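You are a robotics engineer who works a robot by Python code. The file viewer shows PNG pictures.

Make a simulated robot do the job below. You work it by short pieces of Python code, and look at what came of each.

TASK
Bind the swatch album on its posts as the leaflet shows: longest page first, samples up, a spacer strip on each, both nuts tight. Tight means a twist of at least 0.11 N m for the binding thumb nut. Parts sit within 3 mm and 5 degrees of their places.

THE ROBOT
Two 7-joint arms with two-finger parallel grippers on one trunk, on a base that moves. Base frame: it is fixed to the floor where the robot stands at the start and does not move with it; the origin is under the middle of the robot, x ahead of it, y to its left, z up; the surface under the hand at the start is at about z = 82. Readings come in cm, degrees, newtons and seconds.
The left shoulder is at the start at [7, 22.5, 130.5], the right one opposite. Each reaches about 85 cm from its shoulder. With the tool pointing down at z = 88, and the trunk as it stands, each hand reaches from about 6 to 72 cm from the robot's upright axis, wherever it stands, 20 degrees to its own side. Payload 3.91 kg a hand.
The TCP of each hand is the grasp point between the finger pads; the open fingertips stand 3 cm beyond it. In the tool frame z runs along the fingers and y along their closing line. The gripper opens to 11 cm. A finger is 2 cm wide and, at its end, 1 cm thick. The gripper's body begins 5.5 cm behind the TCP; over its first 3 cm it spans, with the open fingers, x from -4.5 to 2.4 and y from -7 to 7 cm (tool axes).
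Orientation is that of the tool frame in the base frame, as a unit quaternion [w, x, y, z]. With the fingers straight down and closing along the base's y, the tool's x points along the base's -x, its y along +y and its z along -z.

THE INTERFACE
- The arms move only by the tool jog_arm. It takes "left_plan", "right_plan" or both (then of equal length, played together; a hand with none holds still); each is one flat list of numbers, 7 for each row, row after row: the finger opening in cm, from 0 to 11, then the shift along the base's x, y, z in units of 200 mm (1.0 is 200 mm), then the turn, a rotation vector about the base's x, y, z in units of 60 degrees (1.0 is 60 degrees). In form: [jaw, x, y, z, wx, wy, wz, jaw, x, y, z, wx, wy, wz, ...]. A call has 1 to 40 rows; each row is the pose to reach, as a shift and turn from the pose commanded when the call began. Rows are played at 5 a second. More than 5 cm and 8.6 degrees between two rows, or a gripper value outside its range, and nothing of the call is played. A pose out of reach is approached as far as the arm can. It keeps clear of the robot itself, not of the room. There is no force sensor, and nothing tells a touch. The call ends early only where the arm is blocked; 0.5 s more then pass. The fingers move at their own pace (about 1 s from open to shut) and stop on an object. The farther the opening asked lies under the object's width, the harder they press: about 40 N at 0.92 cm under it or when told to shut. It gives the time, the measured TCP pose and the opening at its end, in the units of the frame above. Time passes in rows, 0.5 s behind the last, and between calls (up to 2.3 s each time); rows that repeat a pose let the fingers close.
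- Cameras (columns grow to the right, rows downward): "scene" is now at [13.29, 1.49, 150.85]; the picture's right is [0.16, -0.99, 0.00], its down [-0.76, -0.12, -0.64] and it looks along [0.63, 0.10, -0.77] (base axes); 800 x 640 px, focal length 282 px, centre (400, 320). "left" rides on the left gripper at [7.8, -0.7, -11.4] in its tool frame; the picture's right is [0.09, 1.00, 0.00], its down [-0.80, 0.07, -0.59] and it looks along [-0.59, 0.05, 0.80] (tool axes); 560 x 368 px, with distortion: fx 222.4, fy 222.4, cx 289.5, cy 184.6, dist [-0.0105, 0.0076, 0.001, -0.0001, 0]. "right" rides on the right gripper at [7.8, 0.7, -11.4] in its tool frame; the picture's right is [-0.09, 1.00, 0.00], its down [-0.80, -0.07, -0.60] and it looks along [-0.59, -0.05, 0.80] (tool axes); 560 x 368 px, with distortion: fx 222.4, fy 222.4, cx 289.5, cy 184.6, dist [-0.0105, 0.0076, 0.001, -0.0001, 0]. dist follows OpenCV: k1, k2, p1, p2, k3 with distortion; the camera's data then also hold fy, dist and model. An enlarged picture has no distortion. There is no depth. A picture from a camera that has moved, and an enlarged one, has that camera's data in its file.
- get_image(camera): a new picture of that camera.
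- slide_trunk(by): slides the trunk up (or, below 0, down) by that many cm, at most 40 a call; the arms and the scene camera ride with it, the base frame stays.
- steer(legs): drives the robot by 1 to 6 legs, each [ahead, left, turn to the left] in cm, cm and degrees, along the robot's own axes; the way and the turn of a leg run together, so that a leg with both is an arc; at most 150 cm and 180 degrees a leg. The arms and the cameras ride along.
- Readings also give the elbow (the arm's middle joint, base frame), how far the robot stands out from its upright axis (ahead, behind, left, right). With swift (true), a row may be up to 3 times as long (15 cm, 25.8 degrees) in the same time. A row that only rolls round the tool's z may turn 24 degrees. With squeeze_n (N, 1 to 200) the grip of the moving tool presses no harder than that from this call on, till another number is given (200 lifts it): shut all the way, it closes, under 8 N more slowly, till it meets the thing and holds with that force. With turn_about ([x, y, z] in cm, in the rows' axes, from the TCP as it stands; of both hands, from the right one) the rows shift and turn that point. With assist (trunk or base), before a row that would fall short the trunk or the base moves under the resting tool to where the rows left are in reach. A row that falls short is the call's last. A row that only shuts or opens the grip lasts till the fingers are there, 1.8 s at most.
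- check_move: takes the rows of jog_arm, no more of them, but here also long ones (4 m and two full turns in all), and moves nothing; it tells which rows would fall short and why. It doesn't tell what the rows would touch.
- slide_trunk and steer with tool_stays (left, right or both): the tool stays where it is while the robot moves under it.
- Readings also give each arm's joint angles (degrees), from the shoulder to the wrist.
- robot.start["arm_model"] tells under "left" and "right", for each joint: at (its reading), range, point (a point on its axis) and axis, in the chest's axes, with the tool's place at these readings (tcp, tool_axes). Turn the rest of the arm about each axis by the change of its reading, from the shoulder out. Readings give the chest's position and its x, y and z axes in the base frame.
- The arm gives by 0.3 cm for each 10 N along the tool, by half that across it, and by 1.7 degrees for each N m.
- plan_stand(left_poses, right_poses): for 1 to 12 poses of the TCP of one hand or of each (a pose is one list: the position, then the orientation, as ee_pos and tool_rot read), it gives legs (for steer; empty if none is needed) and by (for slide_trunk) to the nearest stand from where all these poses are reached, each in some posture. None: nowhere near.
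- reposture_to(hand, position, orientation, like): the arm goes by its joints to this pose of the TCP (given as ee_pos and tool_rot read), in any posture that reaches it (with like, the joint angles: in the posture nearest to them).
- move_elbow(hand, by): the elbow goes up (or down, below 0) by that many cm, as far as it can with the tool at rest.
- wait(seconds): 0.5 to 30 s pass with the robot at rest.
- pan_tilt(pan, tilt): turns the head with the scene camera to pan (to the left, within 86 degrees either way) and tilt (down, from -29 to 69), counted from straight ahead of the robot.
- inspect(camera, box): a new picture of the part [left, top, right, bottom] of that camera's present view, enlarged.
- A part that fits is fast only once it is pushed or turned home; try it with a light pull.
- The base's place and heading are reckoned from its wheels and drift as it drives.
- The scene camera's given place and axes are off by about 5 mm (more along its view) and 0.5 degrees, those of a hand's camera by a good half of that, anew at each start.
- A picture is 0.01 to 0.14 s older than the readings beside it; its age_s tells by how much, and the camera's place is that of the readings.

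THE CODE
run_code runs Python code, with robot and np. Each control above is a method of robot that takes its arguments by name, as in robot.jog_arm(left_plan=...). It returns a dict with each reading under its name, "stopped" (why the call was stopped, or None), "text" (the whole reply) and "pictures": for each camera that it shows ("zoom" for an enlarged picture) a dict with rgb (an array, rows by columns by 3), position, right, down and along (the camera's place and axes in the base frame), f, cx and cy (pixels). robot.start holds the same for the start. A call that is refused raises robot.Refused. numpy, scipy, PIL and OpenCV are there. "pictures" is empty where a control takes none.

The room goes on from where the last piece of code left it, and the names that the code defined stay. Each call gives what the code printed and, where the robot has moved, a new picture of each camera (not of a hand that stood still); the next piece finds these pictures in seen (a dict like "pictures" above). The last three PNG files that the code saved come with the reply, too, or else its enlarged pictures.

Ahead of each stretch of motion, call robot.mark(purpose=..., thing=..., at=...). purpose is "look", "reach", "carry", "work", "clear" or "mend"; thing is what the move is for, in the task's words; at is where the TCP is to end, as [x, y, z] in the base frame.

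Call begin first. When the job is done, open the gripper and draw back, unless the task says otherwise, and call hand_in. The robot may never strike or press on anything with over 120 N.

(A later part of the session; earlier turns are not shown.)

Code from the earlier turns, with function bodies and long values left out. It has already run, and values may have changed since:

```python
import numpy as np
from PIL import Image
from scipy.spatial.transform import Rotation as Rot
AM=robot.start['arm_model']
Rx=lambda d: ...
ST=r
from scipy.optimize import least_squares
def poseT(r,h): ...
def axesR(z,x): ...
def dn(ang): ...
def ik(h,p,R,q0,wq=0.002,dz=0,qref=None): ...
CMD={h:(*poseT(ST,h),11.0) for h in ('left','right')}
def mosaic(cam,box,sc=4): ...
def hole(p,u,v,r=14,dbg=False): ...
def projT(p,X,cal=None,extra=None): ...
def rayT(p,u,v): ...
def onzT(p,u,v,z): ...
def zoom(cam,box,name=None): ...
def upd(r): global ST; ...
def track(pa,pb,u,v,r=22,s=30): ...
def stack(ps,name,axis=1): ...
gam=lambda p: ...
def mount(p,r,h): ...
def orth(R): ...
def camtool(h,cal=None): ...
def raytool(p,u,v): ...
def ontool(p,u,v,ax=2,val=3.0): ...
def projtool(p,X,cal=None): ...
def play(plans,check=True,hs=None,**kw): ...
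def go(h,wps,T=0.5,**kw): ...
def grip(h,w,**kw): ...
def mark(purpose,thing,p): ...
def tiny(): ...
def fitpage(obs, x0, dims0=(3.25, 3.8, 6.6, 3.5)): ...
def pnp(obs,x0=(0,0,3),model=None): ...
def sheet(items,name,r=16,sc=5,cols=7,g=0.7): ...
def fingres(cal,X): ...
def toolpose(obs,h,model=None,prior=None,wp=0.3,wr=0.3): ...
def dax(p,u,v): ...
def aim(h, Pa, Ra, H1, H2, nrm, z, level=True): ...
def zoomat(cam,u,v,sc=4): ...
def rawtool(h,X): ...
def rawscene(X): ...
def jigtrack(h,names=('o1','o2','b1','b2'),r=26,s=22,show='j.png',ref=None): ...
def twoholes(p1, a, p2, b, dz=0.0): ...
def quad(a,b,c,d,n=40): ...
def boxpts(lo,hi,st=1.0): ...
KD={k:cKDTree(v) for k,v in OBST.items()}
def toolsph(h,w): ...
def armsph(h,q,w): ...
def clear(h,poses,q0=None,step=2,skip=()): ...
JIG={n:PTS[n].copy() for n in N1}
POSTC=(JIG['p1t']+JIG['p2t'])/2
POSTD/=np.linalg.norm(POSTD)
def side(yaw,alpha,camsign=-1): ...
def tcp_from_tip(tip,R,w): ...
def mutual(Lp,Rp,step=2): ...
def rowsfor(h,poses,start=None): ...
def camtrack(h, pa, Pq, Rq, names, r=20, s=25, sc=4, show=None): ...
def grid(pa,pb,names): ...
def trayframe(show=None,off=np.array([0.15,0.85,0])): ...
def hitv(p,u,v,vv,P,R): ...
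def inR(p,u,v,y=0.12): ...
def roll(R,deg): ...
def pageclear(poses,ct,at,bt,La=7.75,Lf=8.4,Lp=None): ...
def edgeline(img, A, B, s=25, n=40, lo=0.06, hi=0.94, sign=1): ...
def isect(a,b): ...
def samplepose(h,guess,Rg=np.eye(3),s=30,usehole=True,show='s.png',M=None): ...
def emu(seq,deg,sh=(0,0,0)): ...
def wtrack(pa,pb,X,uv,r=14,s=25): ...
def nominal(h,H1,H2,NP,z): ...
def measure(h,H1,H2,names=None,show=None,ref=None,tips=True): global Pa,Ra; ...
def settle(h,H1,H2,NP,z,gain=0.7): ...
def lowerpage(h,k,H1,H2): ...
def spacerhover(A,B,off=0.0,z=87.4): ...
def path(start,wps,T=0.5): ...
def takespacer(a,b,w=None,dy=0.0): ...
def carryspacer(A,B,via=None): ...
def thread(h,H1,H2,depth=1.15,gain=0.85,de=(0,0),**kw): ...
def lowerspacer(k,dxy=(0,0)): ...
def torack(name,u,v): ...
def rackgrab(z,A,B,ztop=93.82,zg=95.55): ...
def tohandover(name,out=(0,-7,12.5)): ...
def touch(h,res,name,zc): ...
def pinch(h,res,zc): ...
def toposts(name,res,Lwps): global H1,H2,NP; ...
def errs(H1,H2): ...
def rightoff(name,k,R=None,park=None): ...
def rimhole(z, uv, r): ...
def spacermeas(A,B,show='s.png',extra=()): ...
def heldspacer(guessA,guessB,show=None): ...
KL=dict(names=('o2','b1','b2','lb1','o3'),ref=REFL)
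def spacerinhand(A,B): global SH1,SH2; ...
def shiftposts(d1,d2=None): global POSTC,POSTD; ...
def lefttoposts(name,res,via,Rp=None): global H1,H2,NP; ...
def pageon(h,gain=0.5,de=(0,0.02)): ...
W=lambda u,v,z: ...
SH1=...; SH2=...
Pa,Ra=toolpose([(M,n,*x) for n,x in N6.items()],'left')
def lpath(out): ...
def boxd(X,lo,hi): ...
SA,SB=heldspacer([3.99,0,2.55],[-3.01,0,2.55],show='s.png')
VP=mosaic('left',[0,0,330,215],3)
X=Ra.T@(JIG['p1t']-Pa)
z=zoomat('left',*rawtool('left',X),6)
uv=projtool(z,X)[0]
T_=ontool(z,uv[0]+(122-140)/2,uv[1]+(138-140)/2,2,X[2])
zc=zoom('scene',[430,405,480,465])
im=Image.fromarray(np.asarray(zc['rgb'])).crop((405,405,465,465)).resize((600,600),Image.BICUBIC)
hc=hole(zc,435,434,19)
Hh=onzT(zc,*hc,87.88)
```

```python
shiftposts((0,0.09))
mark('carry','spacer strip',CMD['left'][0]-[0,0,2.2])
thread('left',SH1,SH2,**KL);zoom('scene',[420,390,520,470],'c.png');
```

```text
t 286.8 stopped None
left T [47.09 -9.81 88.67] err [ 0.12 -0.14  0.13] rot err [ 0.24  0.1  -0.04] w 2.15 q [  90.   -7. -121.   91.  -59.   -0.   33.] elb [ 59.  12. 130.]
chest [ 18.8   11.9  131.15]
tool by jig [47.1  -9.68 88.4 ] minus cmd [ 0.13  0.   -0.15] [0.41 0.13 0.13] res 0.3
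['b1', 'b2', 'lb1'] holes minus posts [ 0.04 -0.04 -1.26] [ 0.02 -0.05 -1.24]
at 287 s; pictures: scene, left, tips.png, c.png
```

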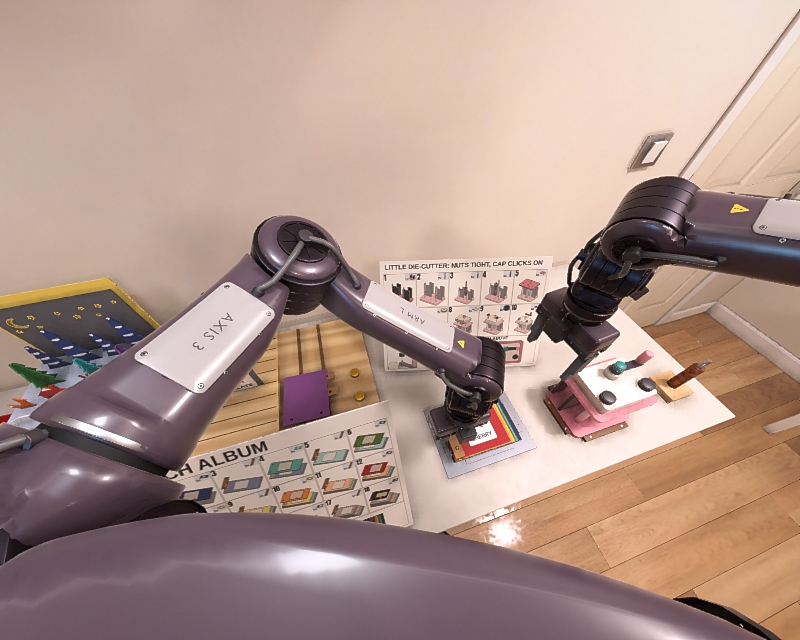

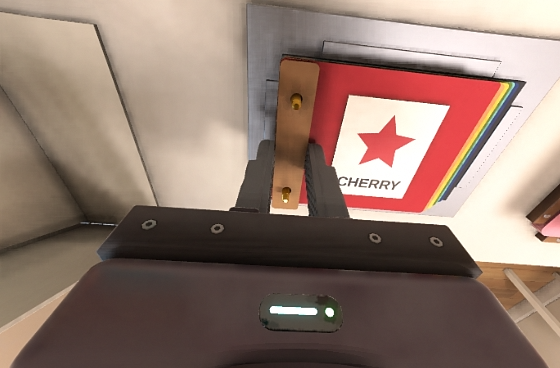

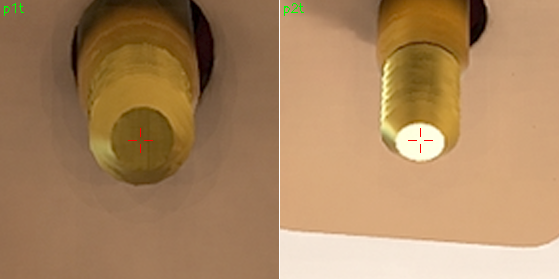

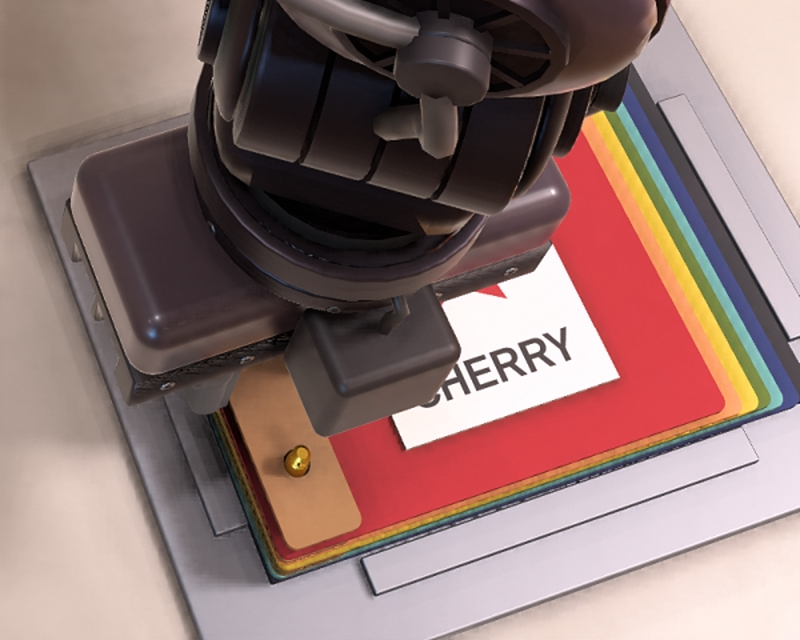

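```python
lowerspacer(5,(-0.02,0.03))
zoom('left',[220,30,400,215],'c.png')
Image.fromarray(np.asarray(VP['rgb'])).save('vp.png')
```

```text
down 0.16510557532818382
t 288.7 stopped None
left T [46.92 -9.74 88.37] err [-0.03 -0.09 -0.01] rot err [ 0.11 -0.12  0.08] w 2.15 q [  90.   -7. -121.   92.  -59.   -1.   34.] elb [ 59.  12. 130.]
chest [ 18.86  11.88 131.15]
t 289.2 stopped None
left T [46.89 -9.74 88.42] err [-0.06 -0.09  0.04] rot err [ 0.22 -0.13  0.08] w 3.03 q [  90.   -7. -121.   92.  -59.   -1.   34.] elb [ 59.  11. 130.]
chest [ 18.85  11.88 131.15]
at 289 s; pictures: scene, left, c.png, vp.png
```

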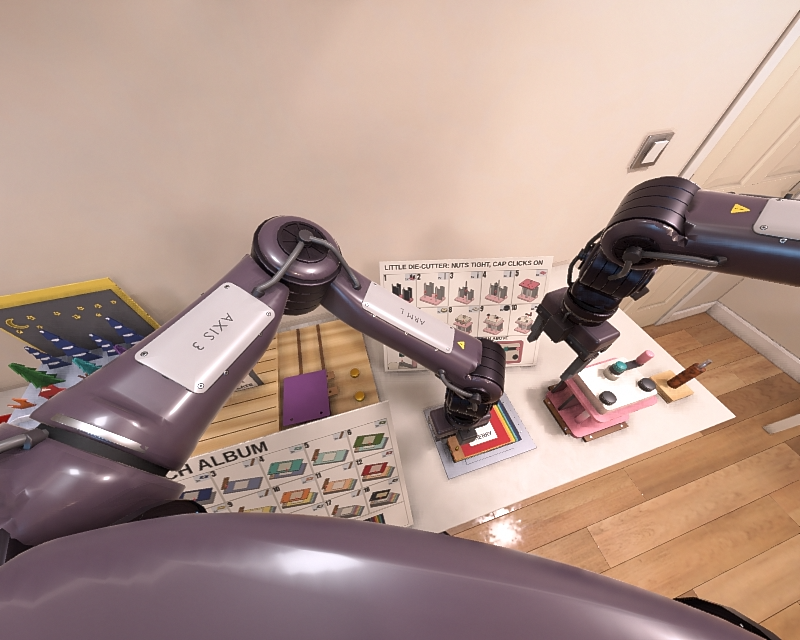

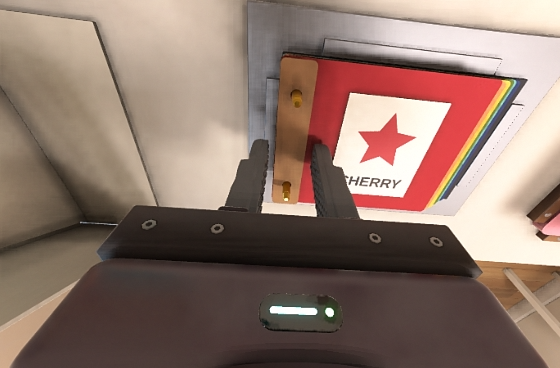

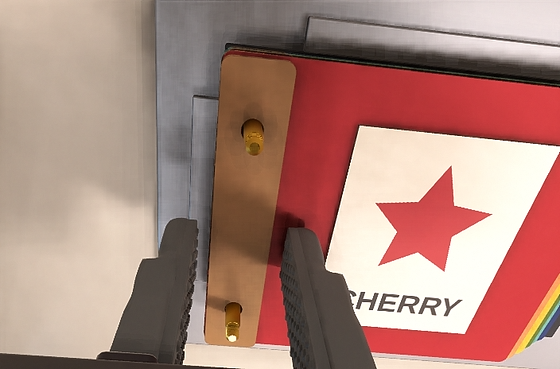

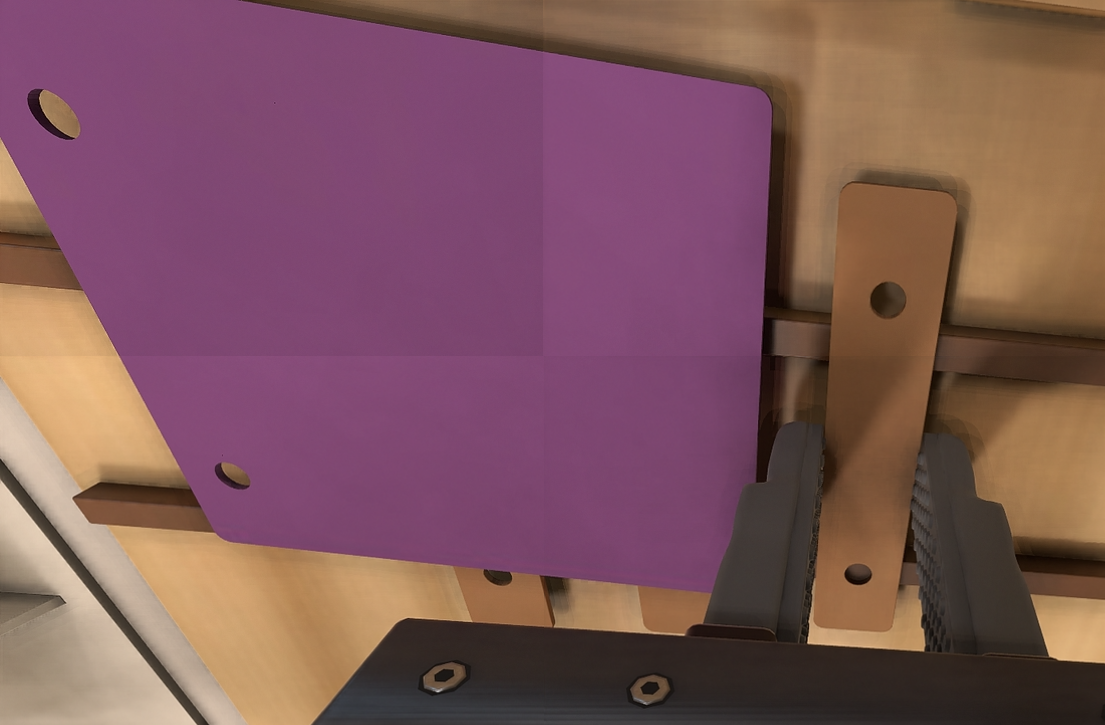

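```python
for n,uv,z_ in [('hL',(53,114),84.16),('hR',(232,475),84.16),('FL',(772,86),84.16),('Ledge',(260,2),84.16),('NR',(221,541),84.16),('Redge',(700,592),84.16),
 ('railL left',(790,321),83.54),('railL right',(790,357),83.54),('railL left near',(30,249),83.54),('railL right near',(30,285),83.54),('railR left',(140,502),83.54),('railR right',(140,526),83.54),('railR end',(80,510),83.54),
 ('sp7 hole',(498,575),83.74),('sp7 near edge',(462,590),83.74),('sp7 far edge',(545,595),83.74),('sp8 near',(642,605),83.74),('s4 hL',(887,300),83.74),('s4 hR',(858,574),83.74),('rack',(1000,3),82.7)]:
    print(n,onzT(VP,*uv,z_))
zs=zoom('scene',[270,345,380,435],'zs.png')
```

```text
hL [62.04 24.84 84.16]
hR [61.59 17.76 84.16]
FL [74.27 26.1  84.16]
Ledge [66.26 26.61 84.16]
NR [60.38 15.78 84.16]
Redge [72.22 14.98 84.16]
railL left [74.52 22.05 83.54]
railL right [74.52 21.28 83.54]
railL left near [59.48 22.38 83.54]
railL right near [59.02 21.66 83.54]
railR left [58.25 16.38 83.54]
railR right [57.83 15.63 83.54]
railR end [56.59 16.03 83.54]
sp7 hole [66.76 14.83 83.74]
sp7 near edge [65.64 14.22 83.74]
sp7 far edge [67.86 14.21 83.74]
sp8 near [70.47 14.04 83.74]
s4 hL [76.51 22.68 83.74]
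s4 hR [76.37 15.56 83.74]
rack [78.07 27.52 82.7 ]
at 289 s; pictures: zs.png
```

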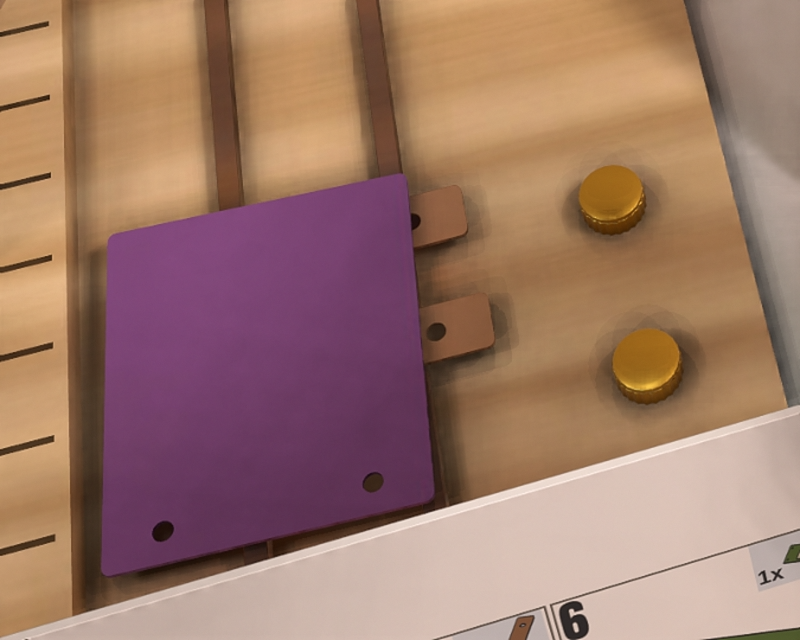

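```python
FY=8.;FW=8.0
R14=side(FY,14);d14=R14[:,2];n14=R14[:,1]*np.sign(R14[2,1])
E=np.array([63.5,15.89,85.52])
tipin=E+2.0*d14-0.36*n14;pin=tcp_from_tip(tipin,R14,FW);ppre=pin-3.2*d14
print(pin,ppre)
pc=CMD['left'][0];LPR=np.array([69.1,25.9,83.45+3]);LR=dn(-91.2)
Lp=path(CMD['left'],[(pc+[0,0,5],None,3,10),([58,-6,99],dn(-15),1.5,20),([68,12,98],dn(-55),0,20),(LPR+[0,-0.5,4.5],LR,0,16),(LPR+[0,0,1.6],LR,0,5)])
Rp=path(CMD['right'],[(None,None,None,-0.8),([52,-22,106],Rx(30)@dn(-160),8,14,36),(ppre-7*d14+[0,0,5],side(FY,24),FW,14,34),(ppre-2*d14+[0,0,0.6],R14,FW,8,20),(ppre,R14,FW,4)])
ql=clear('left',Lp,skip=('posts',));qr=clear('right',Rp);mutual(Lp,Rp);print(KD.keys())
```

```text
[63.49 15.8  89.29] [63.06 12.73 90.07]
left 22 rows; ikerr 0.0 joint margin (0, 3) {'leaf1': (5.9, 'box', 8), 'rack': (-0.1, 'body', 21)} q end [ 106.   60. -147.  105.  -46.   -2. -114.]
right 37 rows; ikerr 0.0 joint margin (10, 5) {'table': (3.8, 'body', 36)} q end [ 52.   6. -94.  60. -24.  40. 125.]
arm to arm (6.1, 'camera', 'finger', 36)
dict_keys(['leaf1', 'leaf2', 'cutter', 'diorama', 'posts', 'rack'])
at 289 s; pictures: none, as the robot has not moved
```

```python
for k in KD: 
    D=KD[k].data;print(k,len(D),D.min(0).round(1),D.max(0).round(1))
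D=KD['leaf1'].data
for z_ in (83,88,93,98,103,107):
    m=abs(D[:,2]-z_)<1.2;print(z_,D[m].min(0).round(1),D[m].max(0).round(1))
from scipy.spatial import cKDTree
def grid(lo,hi,s=0.5): 
    ax=[np.linspace(a,b,max(1,int(np.ceil((b-a)/s))+1)) for a,b in zip(lo,hi)];return np.stack(np.meshgrid(*ax),-1).reshape(-1,3)
RB=grid([57,27.45,84.55],[92,46,84.55]);GP=grid([73.75,30.8,84.5],[74.0,43.6,93.8]);BP=grid([88.5,30.8,84.5],[88.7,42.9,93.8])
KD['rack']=cKDTree(np.r_[RB,GP,BP])
ql=clear('left',Lp,skip=('posts',))
print(AM['left']['range'])
print(robot.check_move(left_plan=rowsfor('left',Lp+[Lp[-1]]*(len(Rp)-len(Lp))),right_plan=rowsfor('right',Rp))['text'])
Image.fromarray(np.asarray(seen['left']['rgb'])).resize((1120,736),Image.BICUBIC).save('c.png')
```

```text
leaf1 1600 [34.2  3.4 82. ] [ 50.   45.8 107.7]
leaf2 1600 [ 58.  -45.6  82. ] [ 84.1  -0.2 107.7]
cutter 2634 [ 35. -60.  82.] [ 51. -35. 103.]
diorama 6126 [67.  47.5 82. ] [ 91.  80. 116.]
posts 22 [44.  -9.7 83.1] [50.9 -9.6 87.1]
rack 1279 [69.5 28.  84. ] [89.  45.  93.8]
83 [34.2  3.8 82. ] [35.9 45.8 84. ]
88 [37.3  3.7 87.3] [38.6 45.7 88.6]
93 [40.1  3.6 91.9] [41.8 45.7 93.9]
98 [43.2  3.6 97.2] [44.9 45.6 99.1]
103 [ 46.4   3.5 102.4] [ 47.7  45.5 103.7]
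107 [ 48.7   3.4 106.4] [ 50.   45.5 107.7]
left 22 rows; ikerr 0.0 joint margin (0, 3) {'leaf1': (5.9, 'box', 8), 'rack': (2.4, 'body', 21)} q end [ 106.   60. -147.  105.  -46.   -2. -114.]
[[-66.0, 170.0], [-23.0, 147.0], [-147.0, 147.0], [2.0, 144.0], [-84.0, 84.0], [-115.0, 115.0], [-172.0, 172.0]]
every row is in reach
at 289 s; pictures: scene, c.png
```

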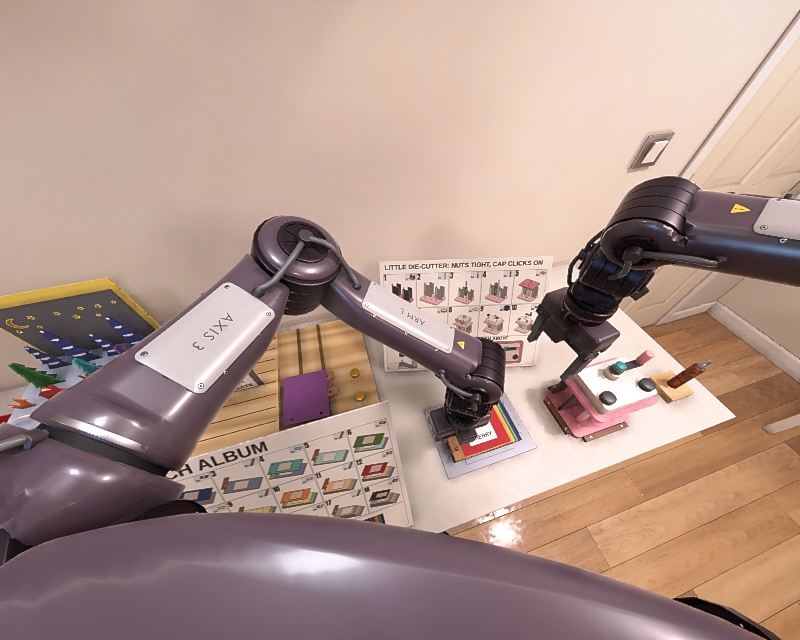

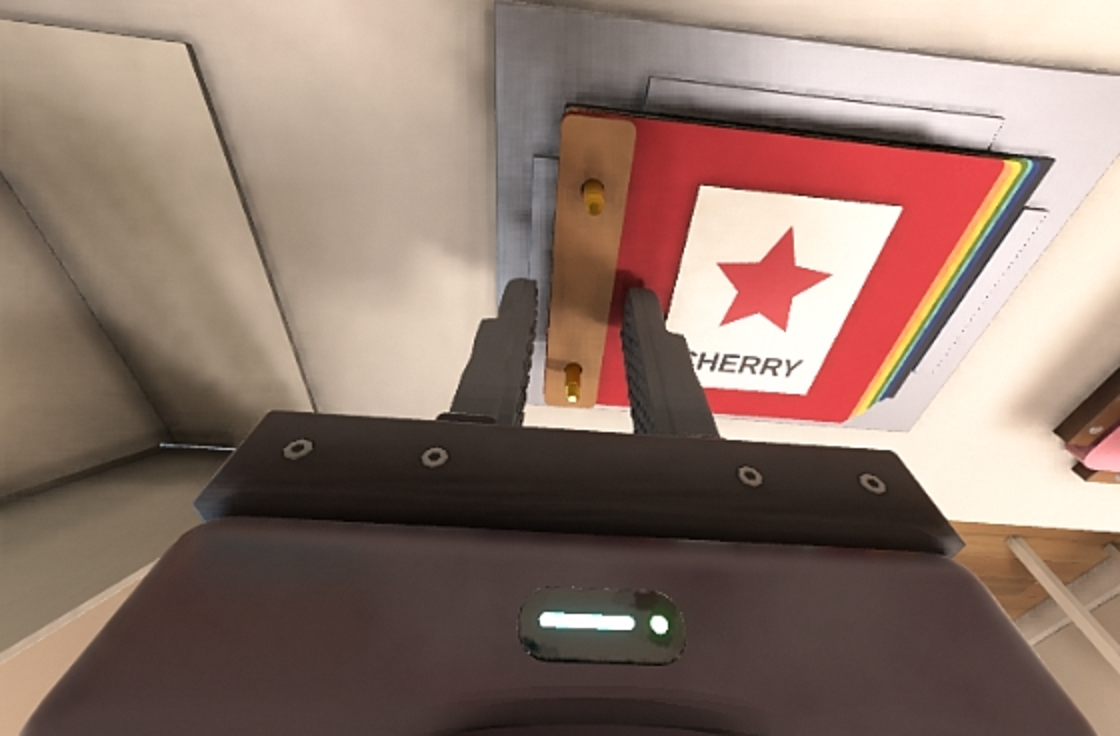

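```python
pl=zoom('left',[0,0,280,260],'c.png')
print(pl['rgb'].shape)
pp=seen['left']
for uv in [(93,22),(157,205),(0,88),(80,221),(0,11)]:
    print(uv,onzT(pp,*uv,82.3))
```

```text
(369, 560, 3)
Traceback (most recent call last):
  File "code143", line 5, in <module>
    print(uv,onzT(pp,*uv,82.3))
             ~~~~^^^^^^^^^^^^^
  File "code19", line 36, in onzT
    o,d=rayT(p,u,v);return o+d*(z-o[2])/d[2]
        ~~~~^^^^^^^
  File "code19", line 34, in rayT
    o,R=camof(p);d=R@np.array([(u-p['cx'])/p['f'],(v-p['cy'])/p['f'],1]);return o,d/np.linalg.norm(d)
        ~~~~~^^^
  File "code19", line 26, in camof
    e=(cal or CAL)[p['cam']]
                   ~^^^^^^^
KeyError: 'cam'
at 289 s; pictures: c.png
```

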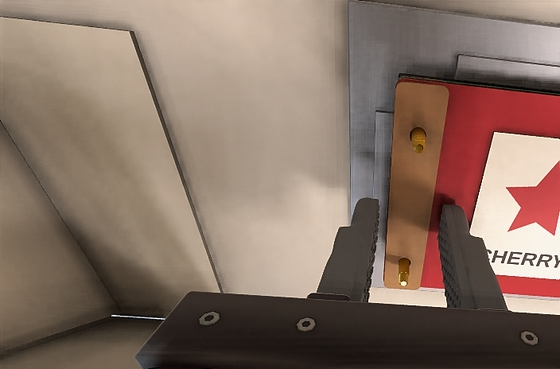

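```python
for uv in [(131,31),(221,290),(0,122),(113,313),(0,17)]:
    print(uv,onzT(pl,*uv,82.3))
tiny()
```

```text
(131, 31) [53.59  3.32 82.3 ]
(221, 290) [38.18  3.47 82.3 ]
(0, 122) [49.09 11.75 82.3 ]
(113, 313) [35.03 12.53 82.3 ]
(0, 17) [53.63  8.81 82.3 ]
at 289 s; pictures: t.png
```

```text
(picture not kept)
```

```python
mark('reach','purple page',LPR)
r=play({'left':Lp,'right':Rp})
zl=zoom('left',[150,0,430,200],'zl.png');zr=zoom('right',[180,40,440,211],'zr.png')
```

```text
t 297.9 stopped None
left T [69.36 25.86 88.1 ] err [ 0.26 -0.04  0.05] rot err [-0.09 -0.07  0.17] w 0.01 q [  88.   68. -121.  105.  -58.   -9. -120.] elb [ 58.  48. 130.]
right T [62.93 12.57 90.03] err [-0.12 -0.16 -0.04] rot err [ 0.32 -0.29 -0.22] w 8.04 q [ 52.   8. -94.  62. -24.  39. 124.] elb [ 35. -23. 113.]
chest [ 19.17  12.28 131.15]
at 298 s; pictures: scene, right, left, zl.png, zr.png
```

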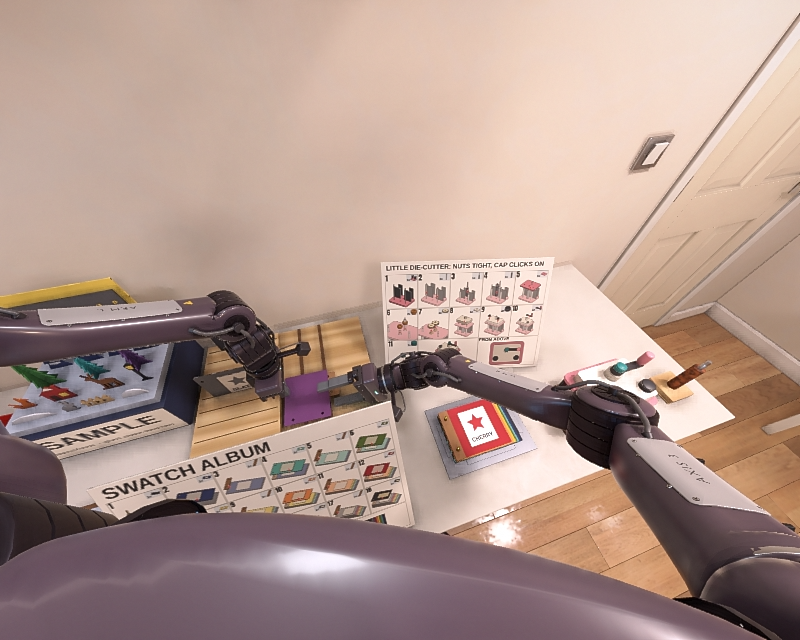

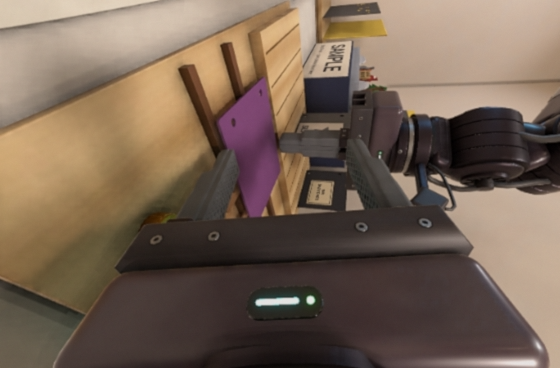

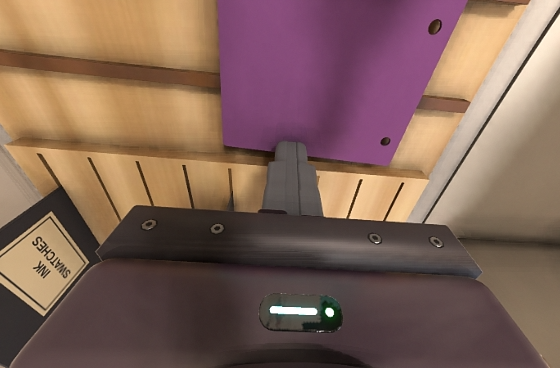

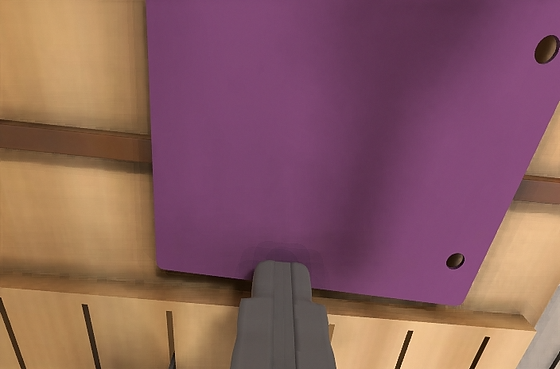

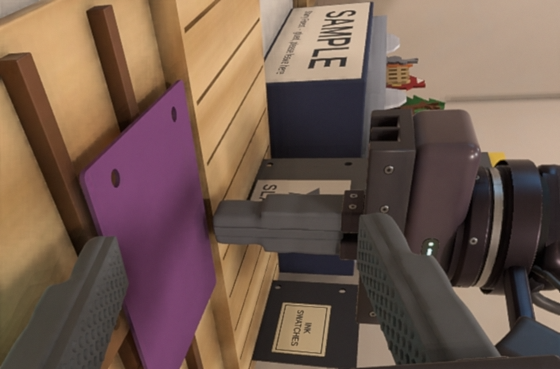

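```python
h1=hole(zl,546,49,15);h2=hole(zl,455,261,10);a,b=twoholes(zl,h1,zl,h2);print('holes in left tool',a,b)
zt=(a[2]+b[2])/2
for n,uv in [('FL',(157,269)),('NL',(461,306)),('Ledge',(235,278)),('Ledge',(330,290))]: print(n,ontool(zl,*uv,2,zt))
for n,uv in [('rack top edge',(200,302)),('rack top edge',(400,319))]: print(n,ontool(zl,*uv,2,zt-0.39))
for n,uv in [('rail left',(140,161)),('rail right',(140,139))]: print(n,ontool(zl,*uv,2,zt+0.62))
z2=zoom('right',[195,85,285,225],'z2.png')
P,R=poseT(ST,'right')[:2]
for n,X in [('hR',[61.59,17.76,84.16]),('hL',[62.04,24.84,84.16]),('NR',[60.38,15.78,84.16]),('railend L',[56.59,16.4,83.54]),('railend R',[56.59,15.65,83.54])]:
    print(n,projtool(z2,R.T@(np.array(X)-P))[0].round(0),projtool(zr,R.T@(np.array(X)-P))[0].round(0))
print('finger',projtool(z2,np.array([1,-4.02,3]))[0],projtool(z2,np.array([-1,-4.02,3]))[0],projtool(z2,np.array([1,-5.12,3]))[0])
```

```text
holes in left tool [8.21 7.31 3.83] [1.22 6.95 3.83]
FL [-0.22 -5.02  3.83]
NL [-0.83  7.94  3.83]
Ledge [-0.34 -1.84  3.83]
Ledge [-0.55  2.16  3.83]
rack top edge [-1.39 -3.25  3.44]
rack top edge [-1.48  5.33  3.44]
rail left [ 3.75 -5.43  4.45]
rail right [ 4.48 -5.35  4.45]
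hR [261.  90.] [114. 171.]
hL [335.  11.] [174. 106.]
NR [220.  86.] [ 80. 168.]
railend L [152. -74.] [25. 37.]
railend R [135. -64.] [11. 45.]
finger [265.4  168.33] [281.46 228.9 ] [226.42 171.59]
at 298 s; pictures: z2.png
```

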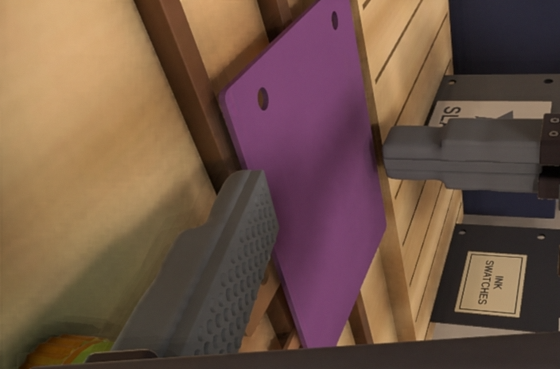

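```python
pc=CMD['left'][0];g=pc+[-0.1,-0.03,-1.52];mark('work','purple page',g)
go('left',[(pc+[-0.1,-0.03,-0.7],None,0,2.5),(g,None,0,1.0)],T=0.4)
z3=zoom('right',[195,85,285,225],'z3.png');zl2=zoom('left',[150,0,430,200],'zl.png');zs=zoom('scene',[270,350,380,435],'zs.png')
```

```text
t 299.9 stopped None
left T [69.08 25.83 86.49] err [ 0.08 -0.04 -0.04] rot err [-0.07  0.09  0.17] w 0.01 q [  86.   66. -122.  103.  -56.   -9. -120.] elb [ 59.  47. 129.]
chest [ 19.17  12.3  131.15]
at 300 s; pictures: scene, left, z3.png, zl.png, zs.png
```

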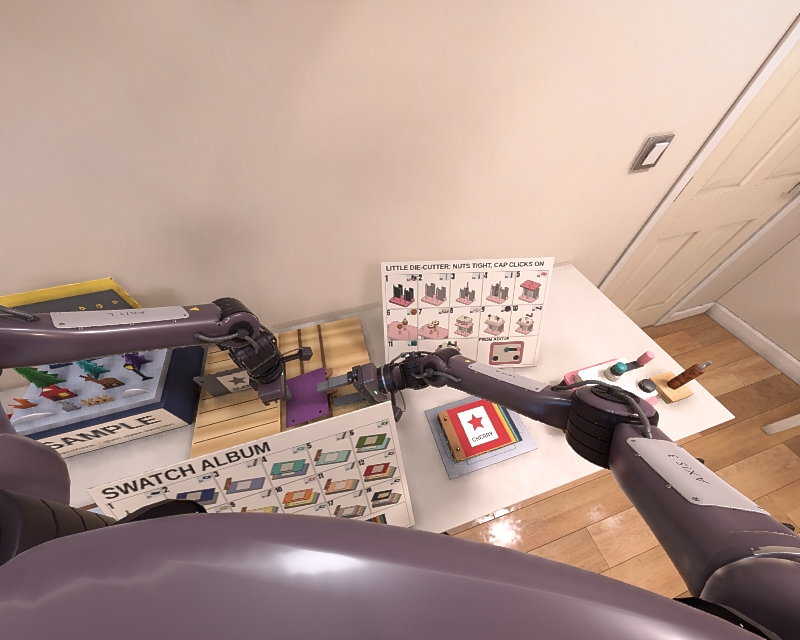

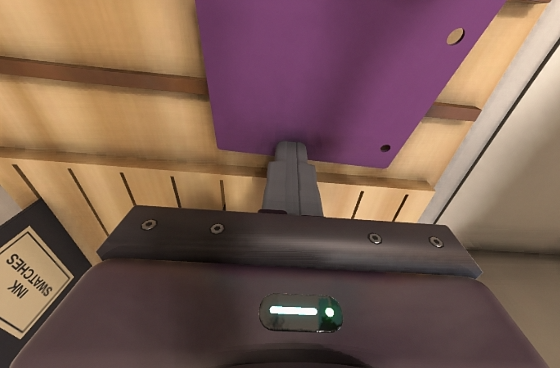

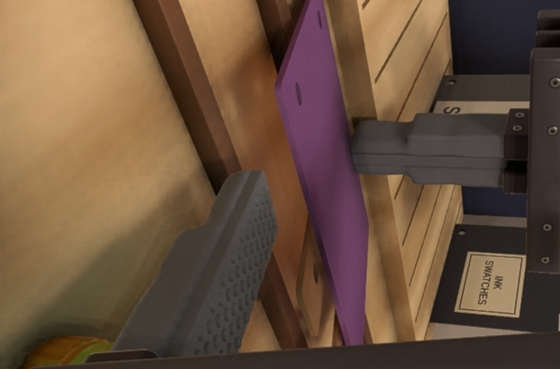

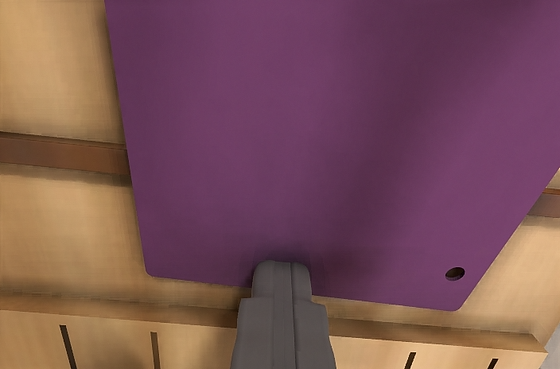

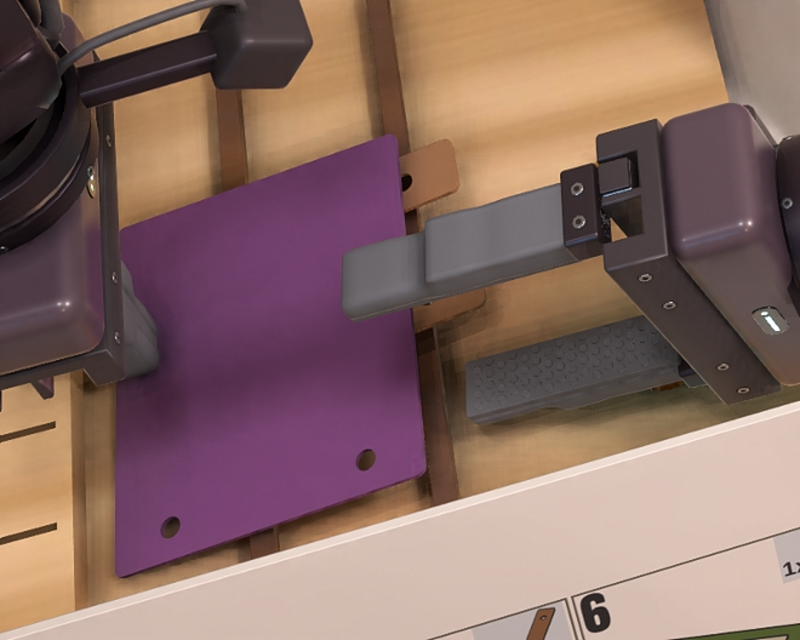

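```python
P,R=poseT(ST,'right')[:2]
flat={'hR':np.array([61.59,17.76,84.16]),'hL':np.array([62.04,24.84,84.16])}
# offset of the right tool from the flat picture
def f0(d): return np.r_[projtool(z2,R.T@(flat['hR']-P-d))[0]-[263,98],projtool(z2,R.T@(flat['hL']-P-d))[0]-[334,20],d*3]
s=least_squares(f0,np.zeros(3));dR=s.x;print('tool offset',dR,s.fun[:4].round(1))
piv=np.array([69,22.17,83.54]);ax=np.array([np.cos(np.radians(-1.26)),np.sin(np.radians(-1.26)),0])
def tip_(X,th): return piv+Rot.from_rotvec(-ax*np.radians(th)).apply(np.array(X)-piv)
def f1(t): return np.r_[projtool(z3,R.T@(tip_(flat['hR'],t[0])-P-dR))[0]-[298,93],projtool(z3,R.T@(tip_(flat['hL'],t[0])-P-dR))[0]-[320,19]]
s=least_squares(f1,[14.]);th=s.x[0];print('tilt',th,s.fun.round(1))
for n,X in [('edge under u62.5',[62.5,15.64,83.92]),('edge under u64.5',[64.5,15.5,83.92]),('2 in',[63.5,17.6,83.92]),('sp7 corner',[65.65,13.0,83.64])]:
    Y=R.T@(tip_(X,th)-P-dR);print(n,Y,projtool(z3,Y)[0].round(0))
for n,X in [('rail left edge',[63.5,16.28,83.54]),('rail right edge',[63.5,15.53,83.54]),('nut top',[63.42,8.14,83.9])]:
    Y=R.T@(np.array(X)-P-dR);print(n,Y,projtool(z3,Y)[0].round(0))
tiny()
```

```text
tool offset [-0.36 -0.27  0.08] [-0.3  0.6  0.4 -0.8]
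tilt 14.3646608416122 [ 0.3  1.1  0.3 -0.1]
edge under u62.5 [ 0.54 -3.69  4.56] [290. 157.]
edge under u64.5 [-1.45 -3.64  4.7 ] [306. 211.]
2 in [-0.17 -3.69  6.64] [305. 149.]
sp7 corner [-2.95 -3.85  2.39] [297. 292.]
rail left edge [-0.38 -5.54  5.5 ] [245. 175.]
rail right edge [-0.49 -5.72  4.78] [235. 189.]
nut top [-1.47 -7.1  -2.42] [112. 385.]
at 300 s; pictures: t.png
```

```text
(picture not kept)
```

```python
pc,Rc,_=CMD['right'];g=pc+Rc@np.array([-0.35,-0.04,3.55]);mark('reach','purple page',g)
go('right',[(pc+Rc@np.array([-0.3,-0.04,1.2]),None,None,3),(g,None,None,2.5)],T=0.4)
z4=zoom('right',[195,85,285,225],'z3.png');zs=zoom('scene',[270,350,380,435],'zs.png')
```

```text
t 302.0 stopped None
right T [63.72 15.94 89.25] err [-0.16 -0.14  0.08] rot err [ 0.32 -0.29 -0.22] w 8.04 q [ 50.   2. -94.  56. -23.  38. 123.] elb [ 36. -20. 112.]
chest [ 19.18  12.31 131.15]
at 302 s; pictures: scene, right, z3.png, zs.png
```

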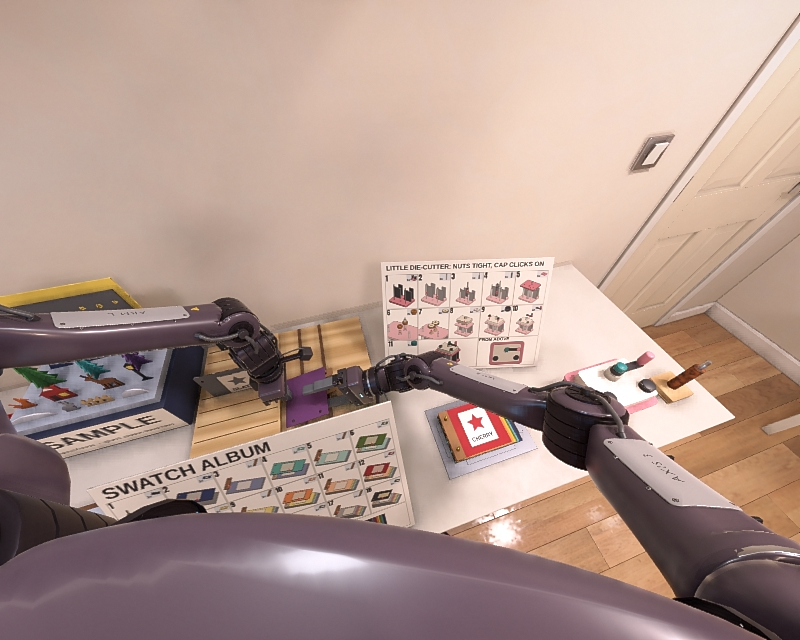

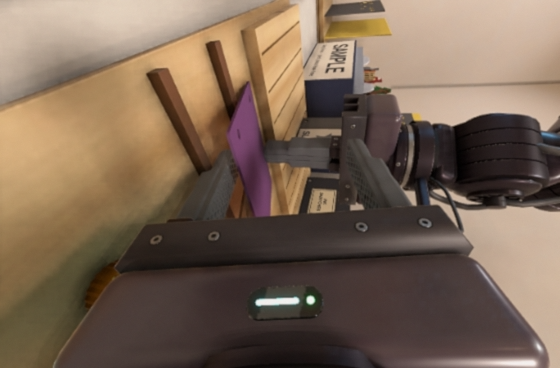

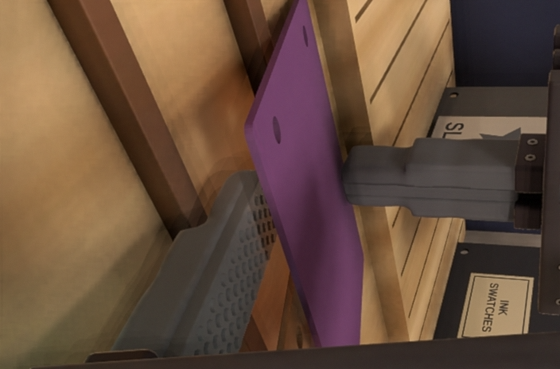

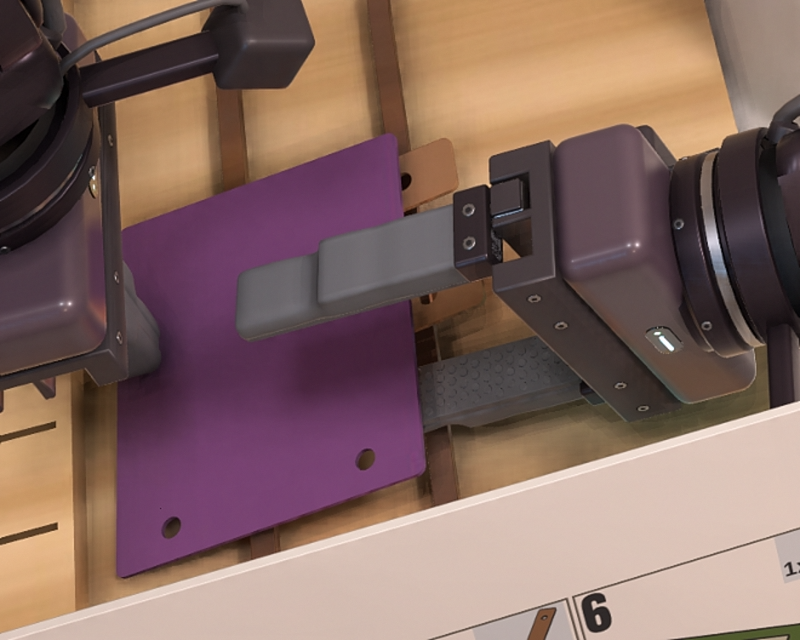

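```python
pc,Rc,_=CMD['right'];T0=pc+3*Rc[:,2]-Rc[:,1]*4.0
D=np.array([0.05,0.62,1.92]);N=12;Rcl=[]
ss=lambda t:np.clip(t,0,1)**2*(3-2*np.clip(t,0,1))
wl=[7.6,7.1,6.4,5.6,4.7,3.8,3.0,2.3,1.7,1.25,0.85,0.85]
for i in range(N):
    wprev=8 if i==0 else wl[i-1];s=(8-wprev)/7.15;k=min(1,s*1.6);k=1-(1-min(1,s*1.25))**1.5
    R_=side(FY,14+9*k);Rcl.append((tcp_from_tip(T0+D*k,R_,wprev),R_,wl[i]))
Rcl=[CMD['right']]*2+Rcl
print(np.array([p[0] for p in Rcl]).round(2))
RF=side(20,30,1);PF=np.array([65,1,104.])
ct=np.array([-5.1,-0.12,6.4]);bt=np.array([np.sin(np.radians(4.1)),0,-np.cos(np.radians(4.1))])
SC=PF+RF@ct;SN=-RF[:,1];RLp=axesR(-SN,RF@bt);print(SC,SN,RLp.round(2))
LW=np.array([67.5,24,107.5])
pl=CMD['left'][0]
Lup=path(CMD['left'],[(pl+[0,0,2.0],None,0,4),(pl+[-0.5,0,11],None,0,12),(LW,RLp,7.6,12,25)])
ql=clear('left',Lup);clear('right',Rcl);mutual(Lup,Rcl)
print(ik('left',SC+3*SN,RLp,ql))
```

```text
[[63.88 16.08 89.17]
 [63.88 16.08 89.17]
 [63.88 16.08 89.17]
 [63.89 16.17 89.21]
 [63.9  16.26 89.24]
 [63.91 16.36 89.26]
 [63.91 16.44 89.26]
 [63.91 16.49 89.21]
 [63.9  16.48 89.1 ]
 [63.89 16.42 88.94]
 [63.88 16.33 88.71]
 [63.86 16.22 88.44]
 [63.85 16.13 88.23]
 [63.84 16.05 88.05]]
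[ 62.12   8.01 100.9 ] [0.17 0.47 0.87] [[-0.23 -0.96 -0.17]
 [-0.84  0.28 -0.47]
 [ 0.5   0.04 -0.87]]
left 16 rows; ikerr 0.0 joint margin (10, 5) {'rack': (1.7, 'finger', 0)} q end [ 107.   90. -107.  115.  -74.   25. -141.]
right 14 rows; ikerr 0.0 joint margin (24, 2) {'table': (2.9, 'body', 2)} q end [ 54.   1. -96.  57. -27.  31. 126.]
arm to arm (4.5, 'camera', 'finger', 0)
(array([  96.33,   69.85, -106.67,  121.83,  -54.13,   12.09, -116.35]), np.float64(0.0005013760407498299))
at 302 s; pictures: none, as the robot has not moved
```

```python
mark('reach','purple page',Rcl[-1][0])
n=max(len(Lup),len(Rcl)+3);Rcl2=Rcl+[Rcl[-1]]*(n-len(Rcl)-2)+[(Rcl[-1][0],Rcl[-1][1],0)]*2
r=play({'left':Lup,'right':Rcl2},squeeze_n=200)
z4=zoom('right',[190,40,390,215],'z3.png');zs=zoom('scene',[270,350,380,435],'zs.png')
```

```text
t 305.8 stopped None
left T [ 67.64  24.02 107.4 ] err [ 0.14  0.02 -0.1 ] rot err [-0.    0.3   0.33] w 7.59 q [ 103.   90. -104.  116.  -73.   25. -141.] elb [ 49.  55. 131.]
right T [63.75 15.8  88.23] err [-0.09 -0.26  0.18] rot err [-0.01 -0.03 -0.17] w 0.09 q [ 54.   2. -98.  59. -25.  30. 127.] elb [ 37. -21. 114.]
chest [ 19.02  12.33 131.37]
at 306 s; pictures: scene, right, left, z3.png, zs.png
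```

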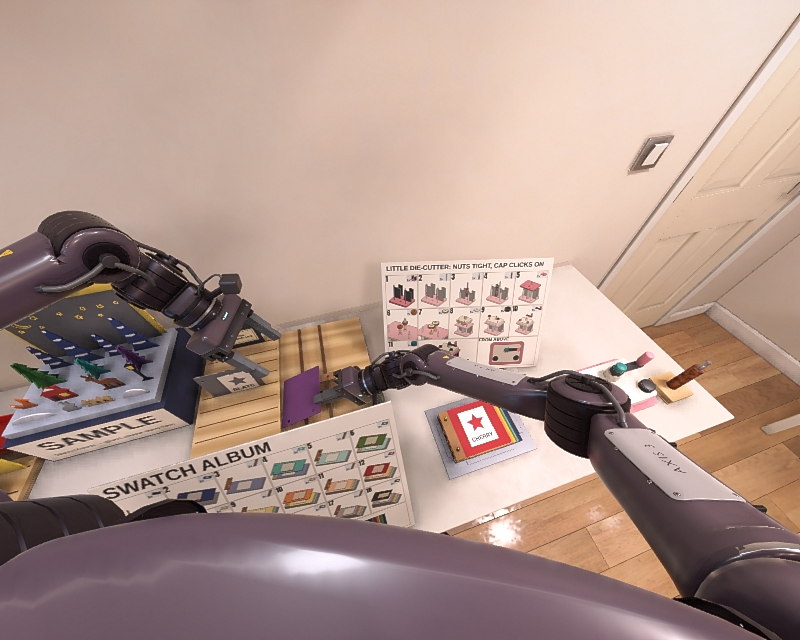

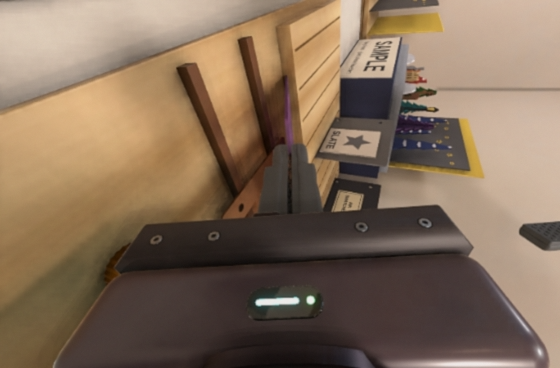

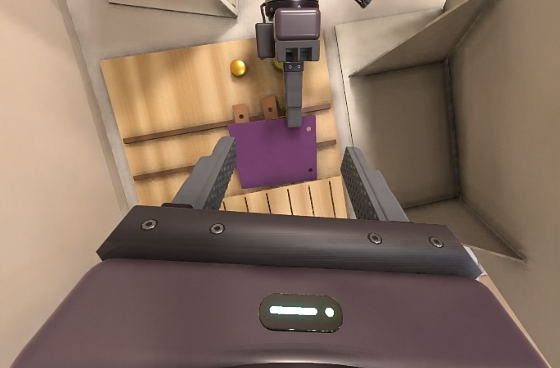

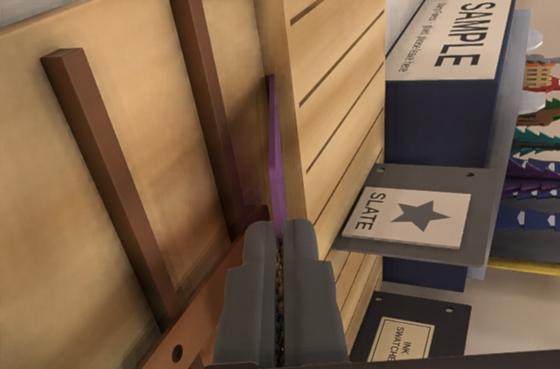

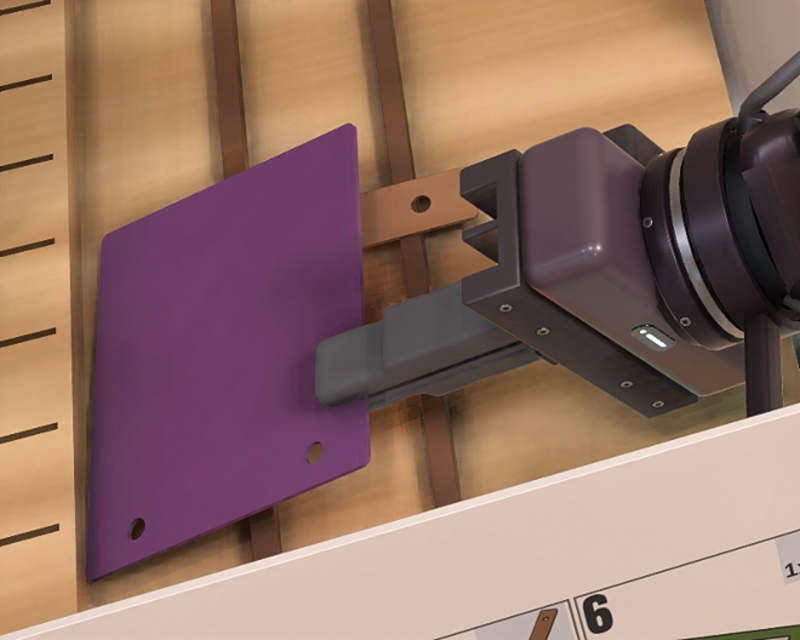

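```python
P,R=poseT(ST,'right')[:2]
def inR(z,uv,y=0.1):
    o,d=rayT(z,*uv);n=R[:,1];t=((P+n*y-o)@n)/(d@n);X=o+d*t;return X,R.T@(X-P)
hA=hole(zs,315,452,12);hB=hole(zs,137,528,11)
for n,uv in [('hole near grip',hA),('hole far',hB),('finger corner far',(316,343)),('finger corner near',(318,405)),('FR',(355,122)),('NL',(86,581))]: print(n,*inR(zs,uv))
a=inR(zs,hA)[1];b=inR(zs,hB)[1];print(np.linalg.norm(a-b),np.degrees(np.arctan2(a[0]-b[0],b[2]-a[2])))
zl=zoom('left',[215,50,335,200],'zl.png')
```

```text
hole near grip [61.87 19.49 86.9 ] [2.38 0.1  3.64]
hole far [62.33 25.83 84.2 ] [ 2.83  0.1  10.53]
finger corner far [65.65 19.01 86.88] [-1.43  0.1   3.7 ]
finger corner near [63.42 19.19 86.93] [0.81 0.1  3.55]
FR [73.44 16.6  87.42] [-9.48  0.1   2.31]
NL [61.4  27.74 83.46] [ 4.02  0.1  12.44]
6.906816578625006 -3.7200317686010225
at 306 s; pictures: zl.png
```

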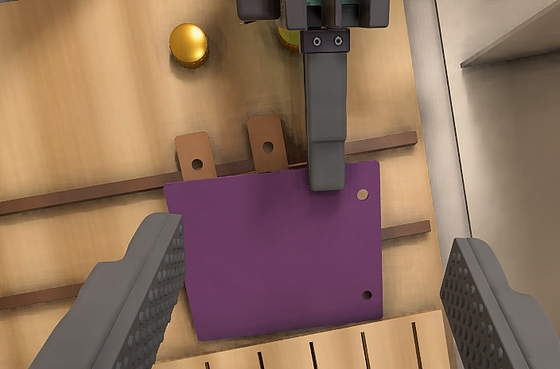

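```python
ct=np.array([-3.85,-0.12,7.2]);bt=np.array([-0.065,0,-0.998]);at=np.array([0.998,0,-0.065])
SC=PF+RF@ct;SN=-RF[:,1];RLp=axesR(-SN,RF@bt);print(SC)
pc,Rc,_=CMD['right']
Rp=path(CMD['right'],[(pc+[0,-0.5,3.0],None,0,5),(pc+[0.3,-3,8.5],roll(side(11,25),-12),0,12),([64.7,3,102],roll(side(17,29),-65),0,12,39),(PF,roll(side(20,30),-120),0,12,40),(PF,RF,0,12,40)])
Lp=path(CMD['left'],[(None,None,None,-(len(Rp)*0.2-1.6)),(SC+SN*11+[0,1.0,0],RLp,7.6,12),(SC+SN*8,RLp,7.6,6)])
clear('right',Rp);clear('left',Lp);mutual(Lp,Rp);pageclear(Rp,ct,at,bt,Lf=5.4,Lp=Lp)
print([round(float(np.degrees(np.linalg.norm(Rot.from_matrix(b[1]@a[1].T).as_rotvec()))),1) for a,b in zip(Rp,Rp[1:])])
```

```text
[ 63.54   8.23 100.5 ]
right 29 rows; ikerr 0.0 joint margin (18, 3) {'leaf1': (4.9, 'camera', 6), 'table': (3.2, 'body', 0)} q end [  98.   22. -129.   94.    5.   24.   -9.]
left 31 rows; ikerr 0.0 joint margin (11, 5) {} q end [ 100.   74. -103.  120.  -61.   19. -127.]
arm to arm (8.2, 'finger', 'finger', 30)
page {'rack': (0.4, 2), 'z': (1.1, 0), 'left': (5.8, 15)}
[0.0, 0.0, 0.8, 2.5, 4.1, 5.4, 6.8, 7.7, 7.8, 7.8, 7.8, 7.8, 7.9, 7.9, 8.0, 8.0, 8.0, 8.0, 7.9, 7.9, 7.9, 7.9, 7.9, 7.9, 7.9, 7.5, 4.9, 1.7]
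at 306 s; pictures: none, as the robot has not moved
```

```python
Rp=path(CMD['right'],[(pc+[0,-1.0,3.0],None,0,5),(pc+[0.5,-4,8.5],roll(side(11,25),-12),0,12),([64.8,3,102],roll(side(17,29),-65),0,12,39),(PF,roll(side(20,30),-120),0,12,40),(PF,RF,0,12,40)])
Lp=path(CMD['left'],[(None,None,None,-(len(Rp)*0.2-1.6)),(SC+SN*11+[0,1.0,0],RLp,7.6,12),(SC+SN*8,RLp,7.6,6)])
mark('carry','purple page',PF)
r=play({'left':Lp,'right':Rp})
zl=zoom('left',[170,30,420,215],'zl.png')
```

```text
t 312.6 stopped None
left T [ 64.89  12.   107.45] err [-0.02  0.01  0.02] rot err [0.45 0.   0.37] w 7.59 q [ 106.   74. -110.  121.  -59.   19. -126.] elb [ 56.  50. 134.]
right T [ 64.83   0.86 104.16] err [-0.17 -0.14  0.16] rot err [-0.24  0.16  0.52] w 0.09 q [  97.   24. -126.   95.    2.   24.  -12.] elb [ 35. -33. 134.]
chest [ 19.08  12.35 131.6 ]
at 313 s; pictures: scene, right, left, zl.png
```

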